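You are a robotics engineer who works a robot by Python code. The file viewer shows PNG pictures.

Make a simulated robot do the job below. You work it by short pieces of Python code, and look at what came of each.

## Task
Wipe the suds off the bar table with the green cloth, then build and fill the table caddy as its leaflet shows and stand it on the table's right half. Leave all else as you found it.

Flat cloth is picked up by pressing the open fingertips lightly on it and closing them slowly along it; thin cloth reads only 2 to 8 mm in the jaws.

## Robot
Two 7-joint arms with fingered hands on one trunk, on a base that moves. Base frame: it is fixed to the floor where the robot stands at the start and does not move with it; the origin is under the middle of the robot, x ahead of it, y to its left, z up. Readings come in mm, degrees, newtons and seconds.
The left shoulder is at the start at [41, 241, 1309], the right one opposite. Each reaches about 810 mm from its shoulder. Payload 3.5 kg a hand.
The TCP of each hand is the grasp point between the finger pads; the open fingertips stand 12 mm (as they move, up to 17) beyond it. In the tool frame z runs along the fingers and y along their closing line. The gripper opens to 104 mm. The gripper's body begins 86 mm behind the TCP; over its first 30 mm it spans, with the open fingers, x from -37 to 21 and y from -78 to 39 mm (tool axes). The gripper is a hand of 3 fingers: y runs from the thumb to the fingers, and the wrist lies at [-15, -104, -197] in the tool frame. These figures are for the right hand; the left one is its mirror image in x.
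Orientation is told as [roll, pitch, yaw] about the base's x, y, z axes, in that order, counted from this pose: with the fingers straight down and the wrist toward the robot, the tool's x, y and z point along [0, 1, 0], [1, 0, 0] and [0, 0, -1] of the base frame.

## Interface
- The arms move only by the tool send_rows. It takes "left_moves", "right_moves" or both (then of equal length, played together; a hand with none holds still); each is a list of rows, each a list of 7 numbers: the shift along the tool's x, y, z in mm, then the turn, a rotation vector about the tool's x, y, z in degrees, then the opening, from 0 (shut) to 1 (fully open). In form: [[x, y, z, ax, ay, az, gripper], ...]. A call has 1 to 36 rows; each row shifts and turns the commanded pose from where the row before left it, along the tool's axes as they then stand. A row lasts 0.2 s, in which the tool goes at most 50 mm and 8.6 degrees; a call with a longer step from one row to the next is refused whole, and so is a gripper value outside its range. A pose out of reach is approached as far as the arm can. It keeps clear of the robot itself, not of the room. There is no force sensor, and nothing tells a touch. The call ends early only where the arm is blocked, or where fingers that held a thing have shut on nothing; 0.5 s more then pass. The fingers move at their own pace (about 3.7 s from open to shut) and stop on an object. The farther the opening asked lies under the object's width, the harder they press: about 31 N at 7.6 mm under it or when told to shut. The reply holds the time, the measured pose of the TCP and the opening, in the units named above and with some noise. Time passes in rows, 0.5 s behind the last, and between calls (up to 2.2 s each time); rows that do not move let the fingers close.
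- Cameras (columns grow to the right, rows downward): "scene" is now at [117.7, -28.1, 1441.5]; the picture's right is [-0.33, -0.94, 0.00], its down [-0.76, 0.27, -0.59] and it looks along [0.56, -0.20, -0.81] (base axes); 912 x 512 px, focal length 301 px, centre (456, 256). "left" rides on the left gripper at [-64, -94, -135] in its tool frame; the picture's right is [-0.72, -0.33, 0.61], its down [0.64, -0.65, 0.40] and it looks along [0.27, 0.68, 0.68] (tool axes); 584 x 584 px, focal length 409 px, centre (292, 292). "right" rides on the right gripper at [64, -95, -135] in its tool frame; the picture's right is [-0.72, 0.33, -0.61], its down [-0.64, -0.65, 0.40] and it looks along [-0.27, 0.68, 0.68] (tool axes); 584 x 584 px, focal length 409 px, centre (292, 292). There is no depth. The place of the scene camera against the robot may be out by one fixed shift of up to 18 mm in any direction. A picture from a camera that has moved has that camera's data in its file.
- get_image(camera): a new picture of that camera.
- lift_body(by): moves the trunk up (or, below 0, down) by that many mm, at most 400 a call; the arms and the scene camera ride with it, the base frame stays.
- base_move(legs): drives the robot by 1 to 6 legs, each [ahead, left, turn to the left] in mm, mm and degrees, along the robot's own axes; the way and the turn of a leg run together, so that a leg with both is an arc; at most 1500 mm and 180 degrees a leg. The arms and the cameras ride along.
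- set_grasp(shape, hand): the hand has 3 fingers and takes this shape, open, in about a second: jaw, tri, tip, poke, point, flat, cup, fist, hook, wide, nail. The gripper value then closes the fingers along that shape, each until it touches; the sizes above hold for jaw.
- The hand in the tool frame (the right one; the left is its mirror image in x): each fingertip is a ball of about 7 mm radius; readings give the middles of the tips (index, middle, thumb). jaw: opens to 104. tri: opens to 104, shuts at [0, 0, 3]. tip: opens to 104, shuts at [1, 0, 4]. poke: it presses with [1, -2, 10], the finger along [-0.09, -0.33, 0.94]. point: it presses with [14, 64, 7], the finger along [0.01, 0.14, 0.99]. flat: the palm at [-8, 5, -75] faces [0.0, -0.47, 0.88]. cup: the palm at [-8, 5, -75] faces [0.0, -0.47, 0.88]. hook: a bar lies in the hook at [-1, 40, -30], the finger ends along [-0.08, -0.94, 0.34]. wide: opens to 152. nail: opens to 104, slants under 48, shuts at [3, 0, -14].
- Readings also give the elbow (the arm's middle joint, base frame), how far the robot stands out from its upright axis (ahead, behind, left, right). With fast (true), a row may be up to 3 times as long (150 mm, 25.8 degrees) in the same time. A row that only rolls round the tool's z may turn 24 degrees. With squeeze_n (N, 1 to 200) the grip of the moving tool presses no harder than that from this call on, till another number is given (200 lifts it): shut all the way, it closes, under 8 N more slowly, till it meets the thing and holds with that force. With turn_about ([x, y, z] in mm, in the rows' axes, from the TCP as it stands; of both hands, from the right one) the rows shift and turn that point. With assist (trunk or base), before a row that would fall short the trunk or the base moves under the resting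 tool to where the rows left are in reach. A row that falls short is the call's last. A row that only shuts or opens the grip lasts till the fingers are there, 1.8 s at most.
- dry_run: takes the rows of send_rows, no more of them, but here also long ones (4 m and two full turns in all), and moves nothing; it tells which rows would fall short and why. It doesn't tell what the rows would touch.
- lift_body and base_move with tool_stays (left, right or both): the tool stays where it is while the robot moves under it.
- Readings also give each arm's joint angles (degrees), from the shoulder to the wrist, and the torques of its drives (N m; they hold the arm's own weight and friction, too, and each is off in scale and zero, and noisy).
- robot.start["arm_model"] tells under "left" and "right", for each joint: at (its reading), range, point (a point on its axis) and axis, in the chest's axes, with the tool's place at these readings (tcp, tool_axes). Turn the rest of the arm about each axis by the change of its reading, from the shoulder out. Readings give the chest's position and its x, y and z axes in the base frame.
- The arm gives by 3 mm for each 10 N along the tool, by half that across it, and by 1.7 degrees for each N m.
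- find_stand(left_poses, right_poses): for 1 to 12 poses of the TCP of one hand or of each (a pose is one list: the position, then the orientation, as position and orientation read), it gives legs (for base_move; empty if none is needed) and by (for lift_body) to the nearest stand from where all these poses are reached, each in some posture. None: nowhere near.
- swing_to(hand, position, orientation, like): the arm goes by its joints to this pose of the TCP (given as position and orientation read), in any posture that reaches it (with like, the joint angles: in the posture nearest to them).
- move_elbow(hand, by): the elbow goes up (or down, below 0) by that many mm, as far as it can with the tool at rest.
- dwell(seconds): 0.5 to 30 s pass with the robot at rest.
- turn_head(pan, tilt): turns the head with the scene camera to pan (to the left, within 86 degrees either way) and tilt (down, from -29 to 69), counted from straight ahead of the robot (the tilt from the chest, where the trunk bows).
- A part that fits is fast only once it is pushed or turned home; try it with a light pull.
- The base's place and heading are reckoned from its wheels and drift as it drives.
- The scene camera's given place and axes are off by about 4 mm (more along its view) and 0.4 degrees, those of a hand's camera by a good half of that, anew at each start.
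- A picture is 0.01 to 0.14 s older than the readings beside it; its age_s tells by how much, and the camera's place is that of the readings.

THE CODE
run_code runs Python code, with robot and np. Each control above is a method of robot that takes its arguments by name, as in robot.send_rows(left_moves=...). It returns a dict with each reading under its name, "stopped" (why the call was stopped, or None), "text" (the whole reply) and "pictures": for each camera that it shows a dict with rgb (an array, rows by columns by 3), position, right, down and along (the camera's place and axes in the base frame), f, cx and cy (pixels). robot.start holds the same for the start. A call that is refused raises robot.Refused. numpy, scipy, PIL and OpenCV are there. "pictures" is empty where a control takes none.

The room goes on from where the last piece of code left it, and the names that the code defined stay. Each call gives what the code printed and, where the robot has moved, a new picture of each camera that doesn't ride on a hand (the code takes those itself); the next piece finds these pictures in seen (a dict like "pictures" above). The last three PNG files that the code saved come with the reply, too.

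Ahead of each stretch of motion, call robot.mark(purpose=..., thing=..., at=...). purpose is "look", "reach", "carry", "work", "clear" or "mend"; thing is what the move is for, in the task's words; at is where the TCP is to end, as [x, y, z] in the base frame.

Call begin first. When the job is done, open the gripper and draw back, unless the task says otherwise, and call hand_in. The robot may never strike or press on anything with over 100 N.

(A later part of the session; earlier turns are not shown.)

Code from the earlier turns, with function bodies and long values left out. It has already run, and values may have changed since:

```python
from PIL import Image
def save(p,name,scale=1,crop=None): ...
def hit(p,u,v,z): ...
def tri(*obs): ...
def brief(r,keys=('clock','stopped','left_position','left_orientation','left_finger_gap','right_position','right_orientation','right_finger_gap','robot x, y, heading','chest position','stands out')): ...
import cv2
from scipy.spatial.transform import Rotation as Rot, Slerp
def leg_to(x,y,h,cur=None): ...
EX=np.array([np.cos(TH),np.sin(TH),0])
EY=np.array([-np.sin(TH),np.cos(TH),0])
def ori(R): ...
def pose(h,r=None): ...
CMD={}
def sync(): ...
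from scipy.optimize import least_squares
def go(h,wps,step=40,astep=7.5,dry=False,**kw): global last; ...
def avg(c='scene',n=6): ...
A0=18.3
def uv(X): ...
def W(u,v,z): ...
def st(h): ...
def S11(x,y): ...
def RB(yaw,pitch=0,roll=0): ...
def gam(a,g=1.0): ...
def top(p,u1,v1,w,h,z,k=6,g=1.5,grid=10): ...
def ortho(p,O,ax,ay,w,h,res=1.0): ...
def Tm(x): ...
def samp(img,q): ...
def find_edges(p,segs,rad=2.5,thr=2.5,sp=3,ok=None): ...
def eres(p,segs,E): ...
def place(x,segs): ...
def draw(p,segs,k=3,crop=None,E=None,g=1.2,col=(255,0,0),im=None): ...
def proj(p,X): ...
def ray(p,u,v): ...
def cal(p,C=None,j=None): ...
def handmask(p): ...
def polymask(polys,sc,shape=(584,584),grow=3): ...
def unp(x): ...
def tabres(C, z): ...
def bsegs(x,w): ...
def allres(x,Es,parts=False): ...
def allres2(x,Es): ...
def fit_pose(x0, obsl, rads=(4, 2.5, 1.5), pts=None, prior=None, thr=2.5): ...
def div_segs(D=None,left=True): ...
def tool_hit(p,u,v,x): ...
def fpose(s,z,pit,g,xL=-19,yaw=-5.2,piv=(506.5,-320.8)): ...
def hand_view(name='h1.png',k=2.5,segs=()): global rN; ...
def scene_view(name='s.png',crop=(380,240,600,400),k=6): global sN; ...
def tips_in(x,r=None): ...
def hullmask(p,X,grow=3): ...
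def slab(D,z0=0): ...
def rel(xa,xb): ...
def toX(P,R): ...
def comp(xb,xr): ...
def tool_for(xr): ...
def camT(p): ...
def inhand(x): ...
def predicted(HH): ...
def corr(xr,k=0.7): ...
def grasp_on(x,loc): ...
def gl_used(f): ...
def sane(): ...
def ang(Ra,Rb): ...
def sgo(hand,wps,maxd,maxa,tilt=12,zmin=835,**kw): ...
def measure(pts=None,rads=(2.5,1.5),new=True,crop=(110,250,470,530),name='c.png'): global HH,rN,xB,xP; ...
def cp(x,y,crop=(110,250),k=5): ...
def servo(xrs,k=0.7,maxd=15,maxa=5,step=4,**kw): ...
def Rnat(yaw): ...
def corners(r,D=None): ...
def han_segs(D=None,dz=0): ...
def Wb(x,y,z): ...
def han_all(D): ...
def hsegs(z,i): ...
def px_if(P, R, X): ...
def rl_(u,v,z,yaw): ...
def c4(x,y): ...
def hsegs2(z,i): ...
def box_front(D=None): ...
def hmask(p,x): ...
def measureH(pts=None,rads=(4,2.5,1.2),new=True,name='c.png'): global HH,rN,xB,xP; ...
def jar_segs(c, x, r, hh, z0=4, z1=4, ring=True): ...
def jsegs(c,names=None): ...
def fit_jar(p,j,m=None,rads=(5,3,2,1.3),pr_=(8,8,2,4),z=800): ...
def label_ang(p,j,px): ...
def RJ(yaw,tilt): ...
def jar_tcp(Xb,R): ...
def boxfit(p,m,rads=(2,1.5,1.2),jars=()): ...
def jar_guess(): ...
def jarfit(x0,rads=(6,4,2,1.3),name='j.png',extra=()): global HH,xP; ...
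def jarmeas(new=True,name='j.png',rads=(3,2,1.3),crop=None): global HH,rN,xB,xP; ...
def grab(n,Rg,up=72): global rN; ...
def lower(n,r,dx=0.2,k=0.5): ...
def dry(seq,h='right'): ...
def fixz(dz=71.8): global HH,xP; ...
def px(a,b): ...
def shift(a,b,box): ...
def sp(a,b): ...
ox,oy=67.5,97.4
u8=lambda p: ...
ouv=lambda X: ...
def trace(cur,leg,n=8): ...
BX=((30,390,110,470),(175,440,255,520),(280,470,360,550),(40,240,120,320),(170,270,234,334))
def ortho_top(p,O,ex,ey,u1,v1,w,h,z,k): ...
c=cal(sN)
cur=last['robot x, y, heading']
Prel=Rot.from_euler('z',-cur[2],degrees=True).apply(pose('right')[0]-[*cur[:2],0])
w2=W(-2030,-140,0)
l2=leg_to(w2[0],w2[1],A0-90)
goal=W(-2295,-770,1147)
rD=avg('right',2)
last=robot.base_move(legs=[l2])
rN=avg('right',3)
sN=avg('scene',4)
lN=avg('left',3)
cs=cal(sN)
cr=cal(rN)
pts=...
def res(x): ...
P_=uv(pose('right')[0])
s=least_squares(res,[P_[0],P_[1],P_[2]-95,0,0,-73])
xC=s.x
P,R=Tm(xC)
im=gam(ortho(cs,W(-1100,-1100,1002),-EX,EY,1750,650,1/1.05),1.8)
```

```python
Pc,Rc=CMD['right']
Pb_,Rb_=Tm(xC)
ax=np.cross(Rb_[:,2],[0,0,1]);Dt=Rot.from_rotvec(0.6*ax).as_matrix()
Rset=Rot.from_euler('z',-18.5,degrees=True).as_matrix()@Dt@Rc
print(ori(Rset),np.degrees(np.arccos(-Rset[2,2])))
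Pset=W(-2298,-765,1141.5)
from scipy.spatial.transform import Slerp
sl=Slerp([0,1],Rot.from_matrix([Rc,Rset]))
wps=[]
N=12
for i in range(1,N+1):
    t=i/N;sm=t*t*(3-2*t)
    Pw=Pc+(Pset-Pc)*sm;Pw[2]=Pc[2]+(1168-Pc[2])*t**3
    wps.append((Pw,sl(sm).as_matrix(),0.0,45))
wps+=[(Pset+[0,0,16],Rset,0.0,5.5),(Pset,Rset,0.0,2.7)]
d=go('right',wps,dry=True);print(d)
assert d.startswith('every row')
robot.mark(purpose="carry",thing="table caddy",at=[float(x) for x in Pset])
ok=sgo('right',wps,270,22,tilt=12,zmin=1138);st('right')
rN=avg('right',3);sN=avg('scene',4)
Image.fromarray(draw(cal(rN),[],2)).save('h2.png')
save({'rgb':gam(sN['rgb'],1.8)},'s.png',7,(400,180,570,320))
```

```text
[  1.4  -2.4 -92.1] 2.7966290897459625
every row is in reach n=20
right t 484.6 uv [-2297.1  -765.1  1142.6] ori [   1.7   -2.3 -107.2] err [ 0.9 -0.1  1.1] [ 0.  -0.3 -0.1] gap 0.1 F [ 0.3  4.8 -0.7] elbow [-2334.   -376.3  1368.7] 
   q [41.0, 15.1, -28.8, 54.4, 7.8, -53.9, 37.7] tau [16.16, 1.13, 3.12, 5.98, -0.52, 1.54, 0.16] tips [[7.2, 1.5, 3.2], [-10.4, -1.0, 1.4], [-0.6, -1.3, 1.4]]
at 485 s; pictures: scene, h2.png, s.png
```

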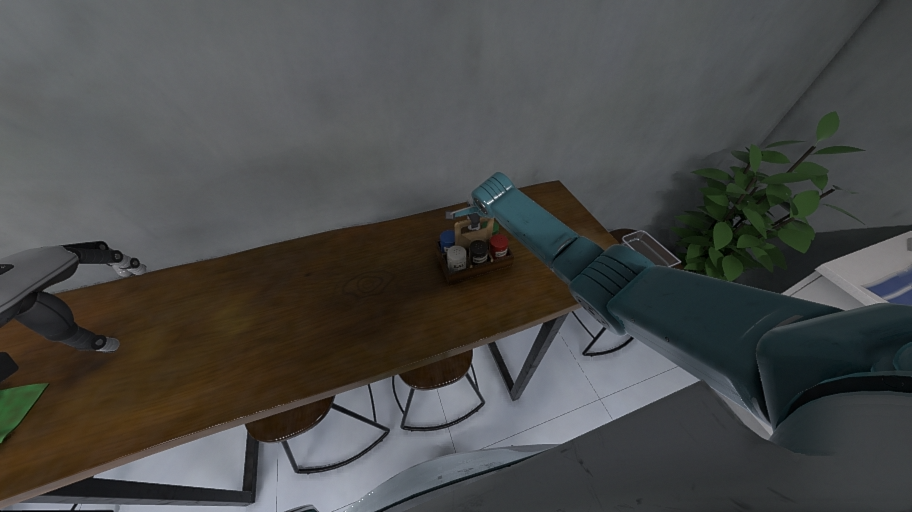

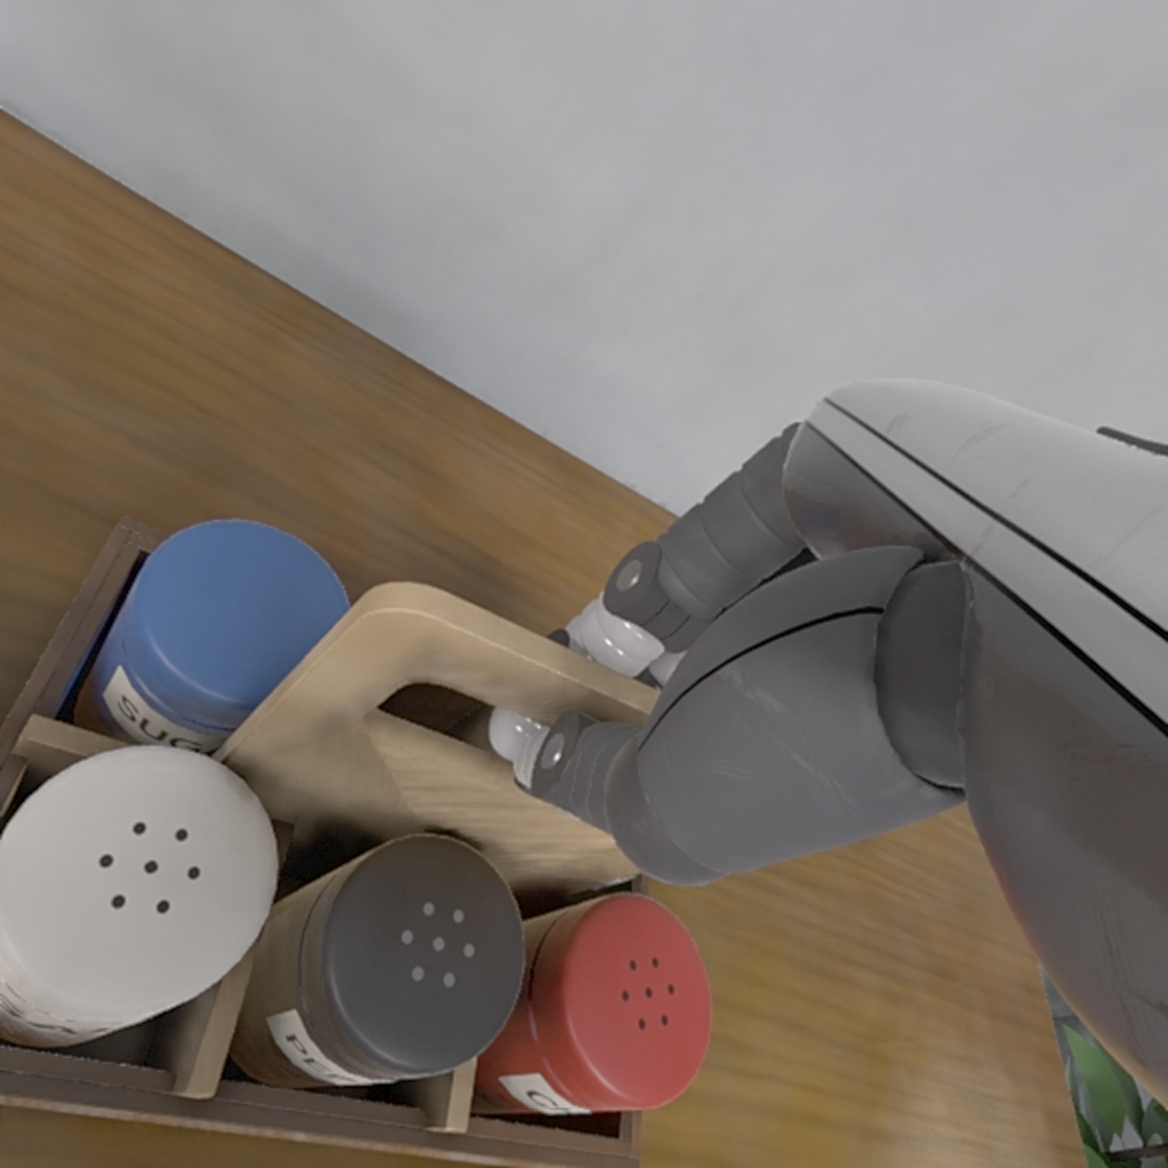

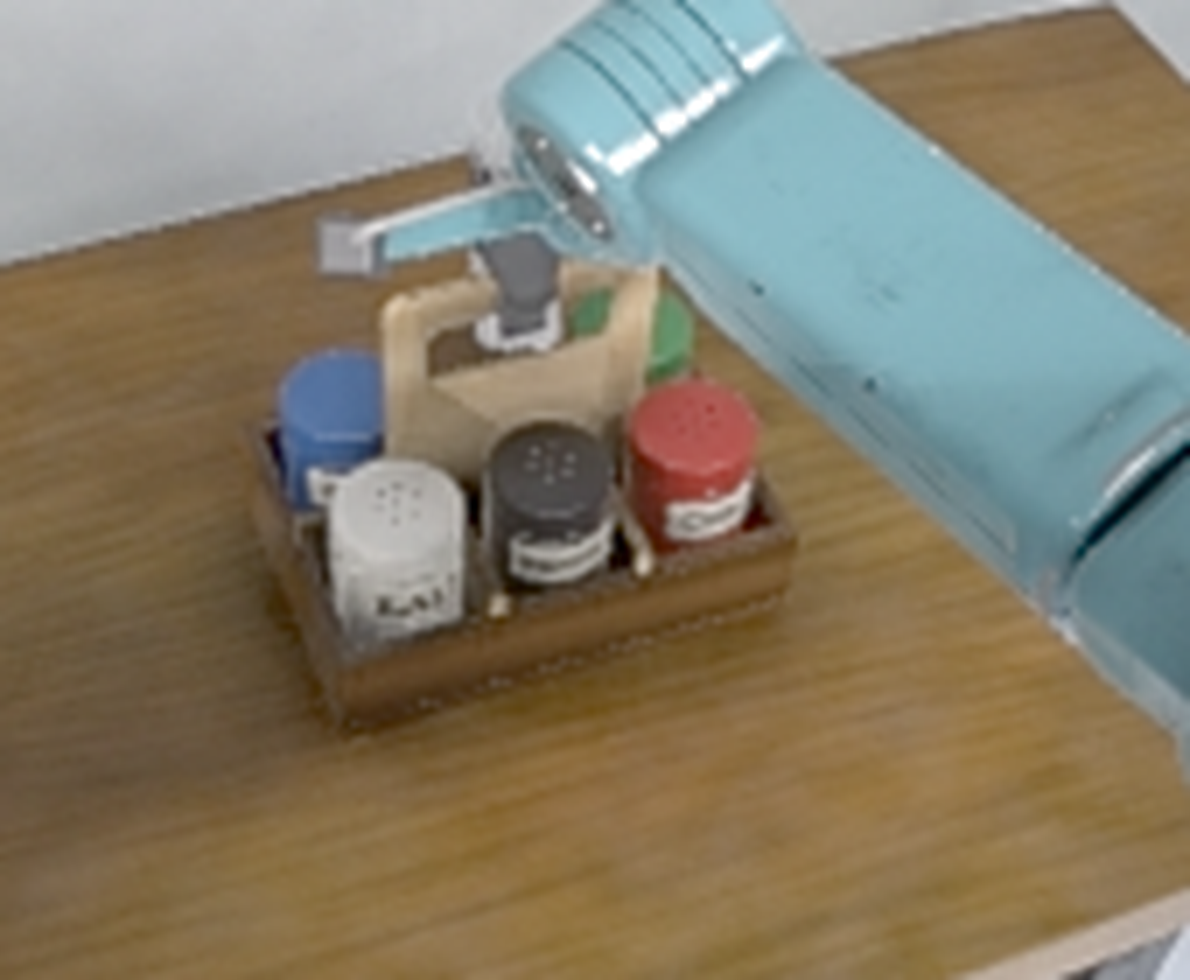

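```python
cs=cal(sN);cr=cal(rN)
sp=lambda a,b:np.array([400+a/7,180+b/7])
pts=[(cs,(ox,oy,0),sp(243,428)),(cs,(-ox,oy,0),sp(337,668)),(cs,(-ox,-oy,0),sp(799,540)),(cs,(-ox,oy,-49),sp(338,733)),(cs,(-ox,-oy,-49),sp(783,606)),
     (cr,(ox,oy,0),np.array([124,518])/2),(cr,(-63,30.8,9.3),np.array([192,1096])/2),(cr,(-63,-30.8,9.3),np.array([450,1130])/2),(cr,(0,93,9.7),np.array([25,728])/2)]
def res(x):
    P,R=Tm(x);r=[proj(c,P+R@np.array(X,float))-u for c,X,u in pts]
    T=R.T@(pose('right')[0]-P)
    return np.r_[np.concatenate(r),(T[0])/2,(T[2]-95)/2]
P_=uv(pose('right')[0])
s=least_squares(res,[P_[0],P_[1],P_[2]-95,0,0,-90]);xC=s.x;print(xC.round(1),s.fun.round(1))
P,R=Tm(xC);print('tcp in box',(R.T@(pose('right')[0]-P)).round(1))
print('bottom corners z',[round(float((P+R@[a*ox,b*oy,-49])[2]),1) for a in (1,-1) for b in (1,-1)])
# table height by matching the wood grain between the scene and the hand camera
best=[]
for z in np.arange(990,1015,2.):
    A_=[ortho(c_,W(-2150,-1010,z),-EX,EY,170,100,1.0).mean(2) for c_ in (cs,cr)]
    A_=[cv2.GaussianBlur(a,(0,0),2.0)-cv2.GaussianBlur(a,(0,0),8) for a in A_]
    best.append((z,round(float(np.corrcoef(A_[0].ravel(),A_[1].ravel())[0,1]),2)))
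print(best)
```

```text
[-2302.2  -768.2  1051.3    -2.     -1.7   -91. ] [-0.1  1.3  0.9  2.7  0.4  1.1  1.5  3.1  0.6  1.7  0.1 -0.6  1.2 -1.2
 -0.4  0.9 -0.6 -0.4 -0.2 -1.8]
tcp in box [-0.5  1.9 91.5]
bottom corners z [1001.0, 1007.7, 997.0, 1003.6]
[(np.float64(990.0), 0.06), (np.float64(992.0), 0.05), (np.float64(994.0), 0.05), (np.float64(996.0), 0.05), (np.float64(998.0), 0.05), (np.float64(1000.0), 0.05), (np.float64(1002.0), 0.05), (np.float64(1004.0), 0.05), (np.float64(1006.0), 0.06), (np.float64(1008.0), 0.06), (np.float64(1010.0), 0.05), (np.float64(1012.0), 0.05), (np.float64(1014.0), -0.01)]
at 485 s; pictures: none, as the robot has not moved
```

```python
Pd=Pset+[0,0,-4]
robot.mark(purpose="carry",thing="table caddy",at=[float(x) for x in Pd])
ok=sgo('right',[(Pd,Rset,0.0,2)],8,2,tilt=12,zmin=1136);st('right')
sD=avg('scene',2)
assert ok
Pback=W(-2290,-540,1235)
robot.mark(purpose="clear",thing="table caddy",at=[float(x) for x in Pback])
ok=sgo('right',[(Pd,Rset,0.4)],8,2,tilt=12,zmin=1136);st('right')
rN=avg('right',3);sN=avg('scene',4)
Image.fromarray(draw(cal(rN),[],2)).save('h2.png')
save({'rgb':gam(sN['rgb'],1.8)},'s.png',7,(400,180,570,320))
```

```text
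right t 485.6 uv [-2298.   -765.1  1140.5] ori [   1.7   -2.5 -107.3] err [-0.  -0.1  3. ] [-0.2 -0.2 -0.2] gap 0.1 F [0.6 4.9 2.3] elbow [-2332.1  -375.8  1369.2] 
   q [41.0, 15.0, -28.8, 53.7, 7.7, -53.2, 37.7] tau [14.16, 1.85, 2.78, 5.29, -0.41, 1.25, 0.14] tips [[7.2, 1.5, 3.2], [-10.4, -1.0, 1.4], [-0.6, -1.3, 1.4]]
right t 487.2 uv [-2296.5  -764.4  1138.4] ori [   1.7   -2.5 -107.3] err [1.5 0.6 0.9] [-0.2 -0.2 -0.2] gap 39.7 F [0.4 2.  4. ] elbow [-2332.1  -375.8  1369.2] 
   q [41.1, 14.8, -28.9, 53.2, 7.6, -52.8, 37.8] tau [12.21, 1.37, 2.02, 3.91, -0.21, 0.56, 0.08] tips [[6.2, 28.1, 4.2], [-11.7, 28.4, 3.8], [-0.1, -28.9, 3.4]]
at 487 s; pictures: scene, h2.png, s.png
```

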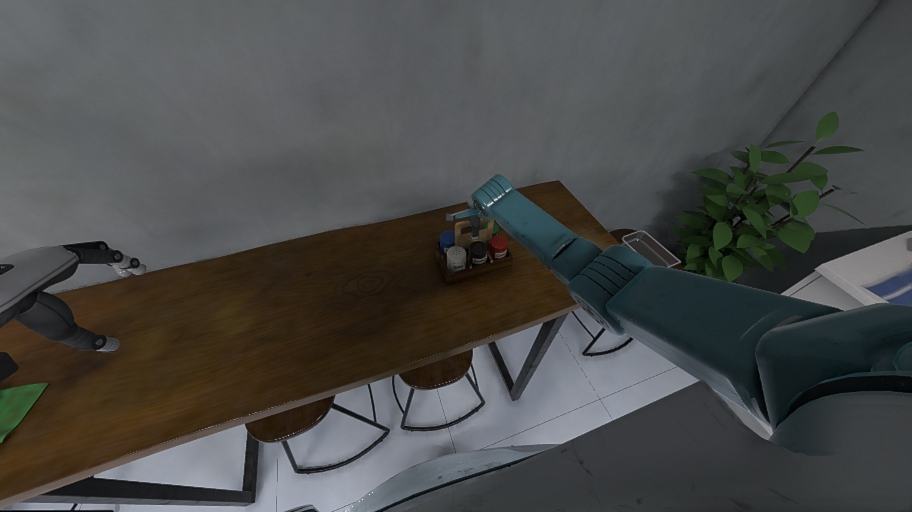

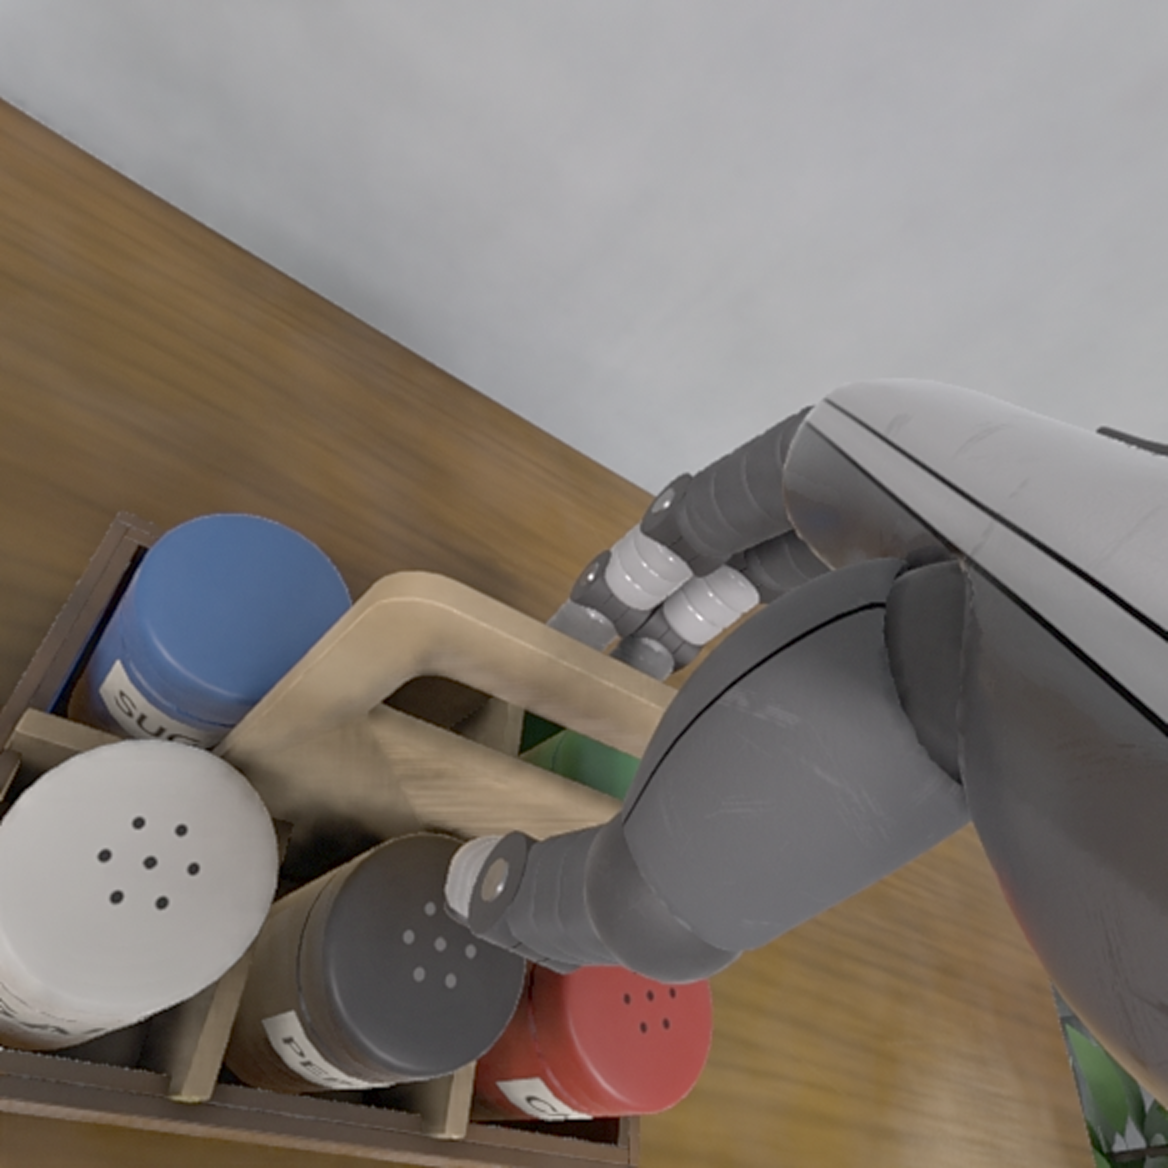

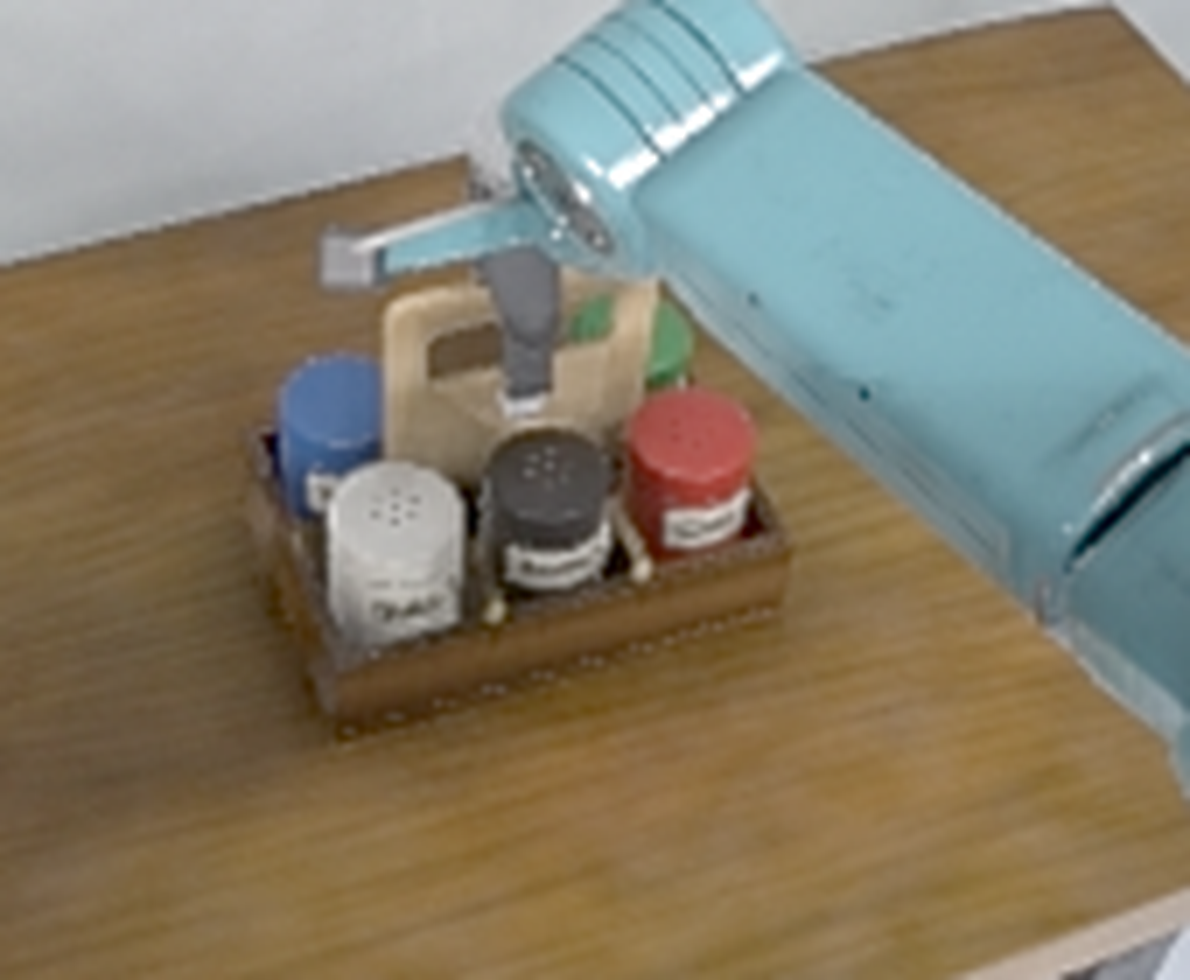

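```python
Pback=W(-2330,-530,1230)
Rback=RB(-92,-6,0)
wps=[(Pd+[0,0,66],Rset,0.5,22),(W(-2300,-745,1225),Rset,0.6,35),(Pback,Rback,1.0,37)]
d=go('right',wps,dry=True);print(d);assert d.startswith('every row')
robot.mark(purpose="clear",thing="table caddy",at=[float(x) for x in Pback])
ok=sgo('right',wps,280,20,tilt=12,zmin=1190);st('right')
rN=avg('right',3);sN=avg('scene',6)
Image.fromarray(draw(cal(rN),[],2)).save('h2.png')
save({'rgb':gam(sN['rgb'],1.8)},'s.png',10,(415,195,535,295))
im=gam(ortho(cal(sN),W(-1100,-1100,1002),-EX,EY,1750,650,1/1.05),1.8);Image.fromarray(im).save('t.png')
```

```text
every row is in reach n=10
right t 489.7 uv [-2327.2  -533.3  1229.6] ori [ -0.2  -6.1 -92.2] err [ 2.8 -3.3 -0.4] [-0.1  0.2 -0.2] gap 97.9 F [ 0.4 -0.2  0.7] elbow [-2490.6  -175.4  1371.4] 
   q [-4.7, 49.8, -13.4, 129.5, 19.5, -68.8, 41.8] tau [4.2, 7.07, 4.4, 3.33, -0.28, 0.52, 0.1] tips [[5.6, 59.5, 2.9], [-11.3, 59.1, 4.0], [0.2, -59.5, 1.1]]
at 490 s; pictures: scene, h2.png, s.png, t.png
```

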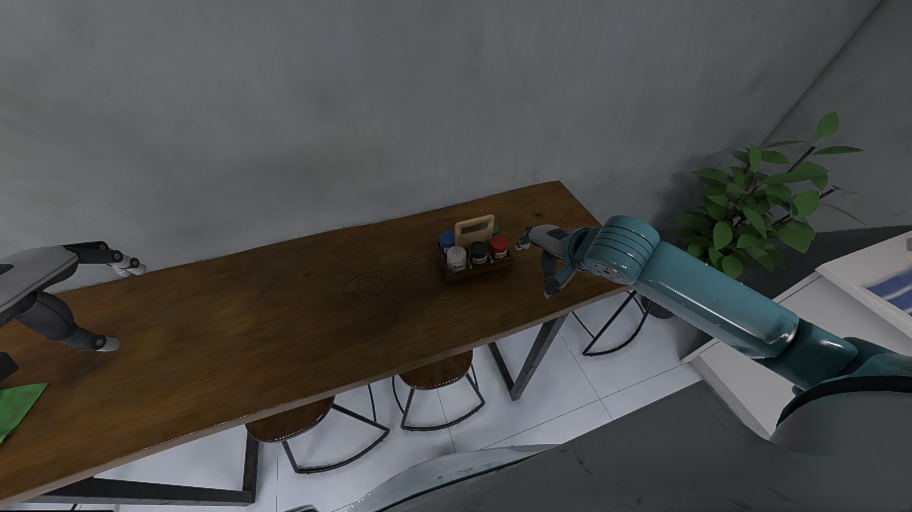

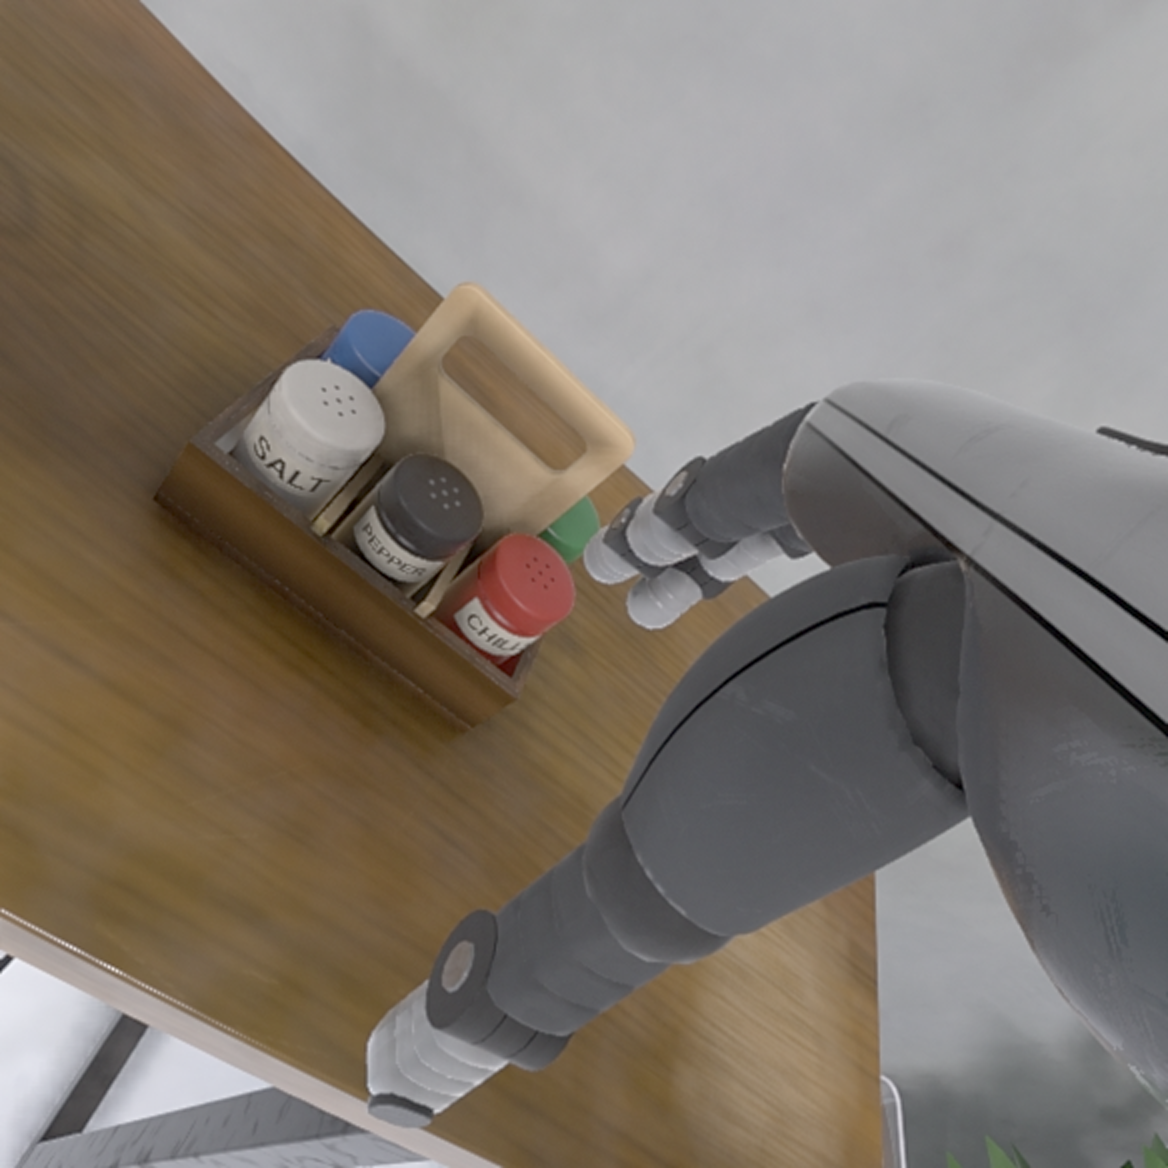

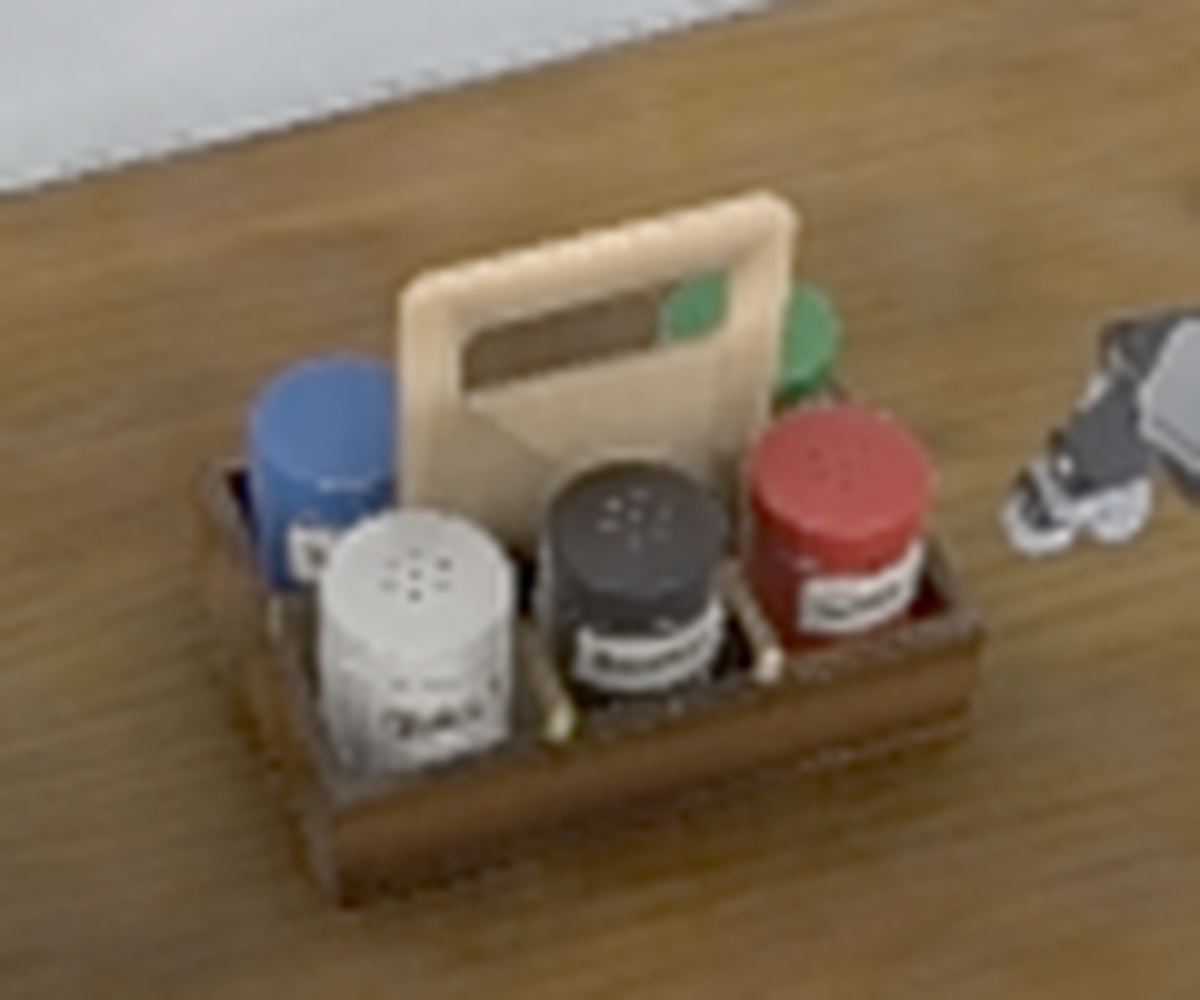

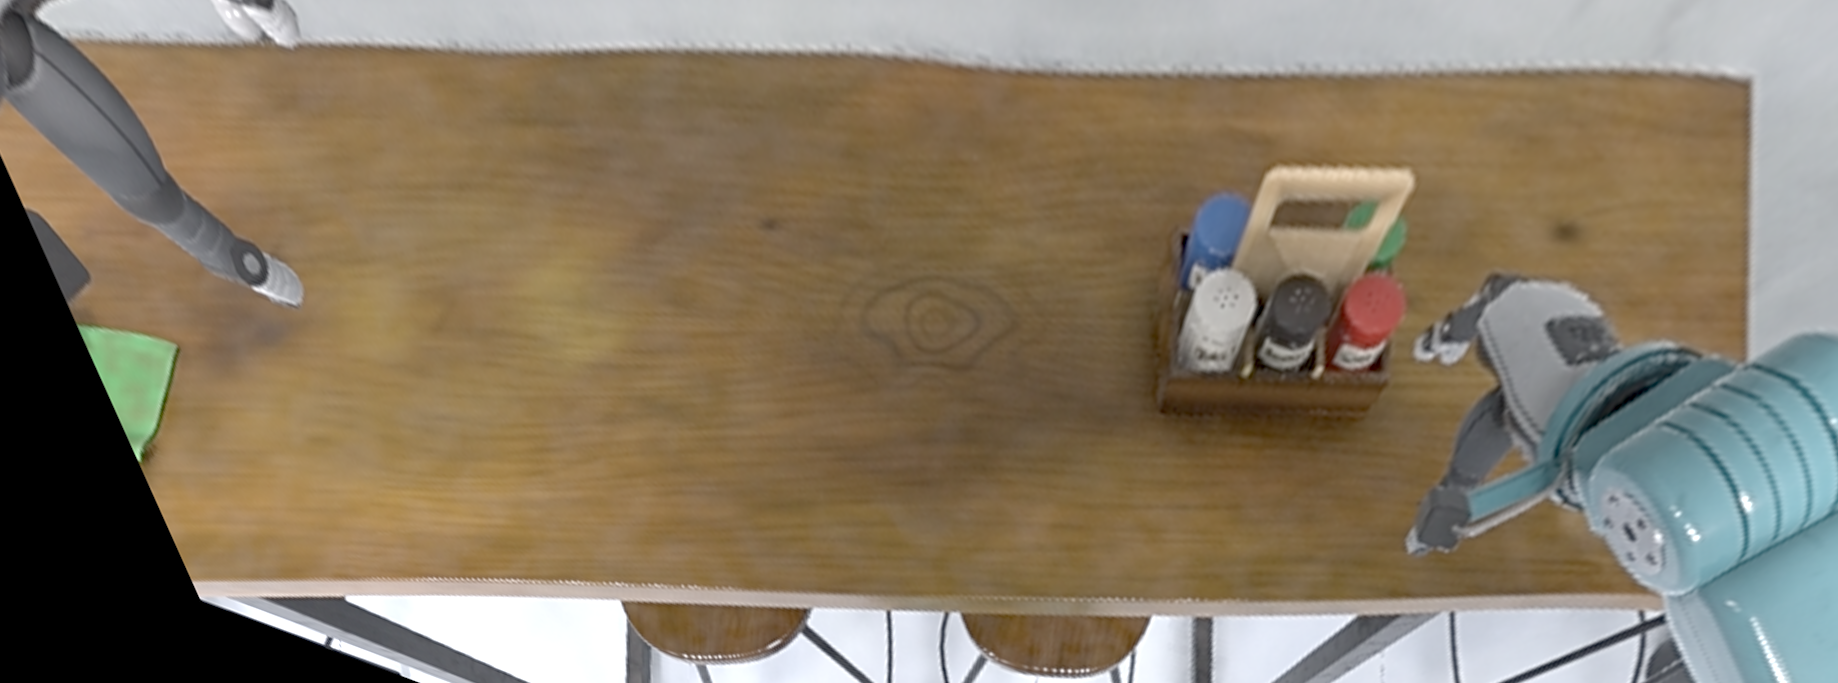

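Request:
hand_in()

```text
Handed in.
```

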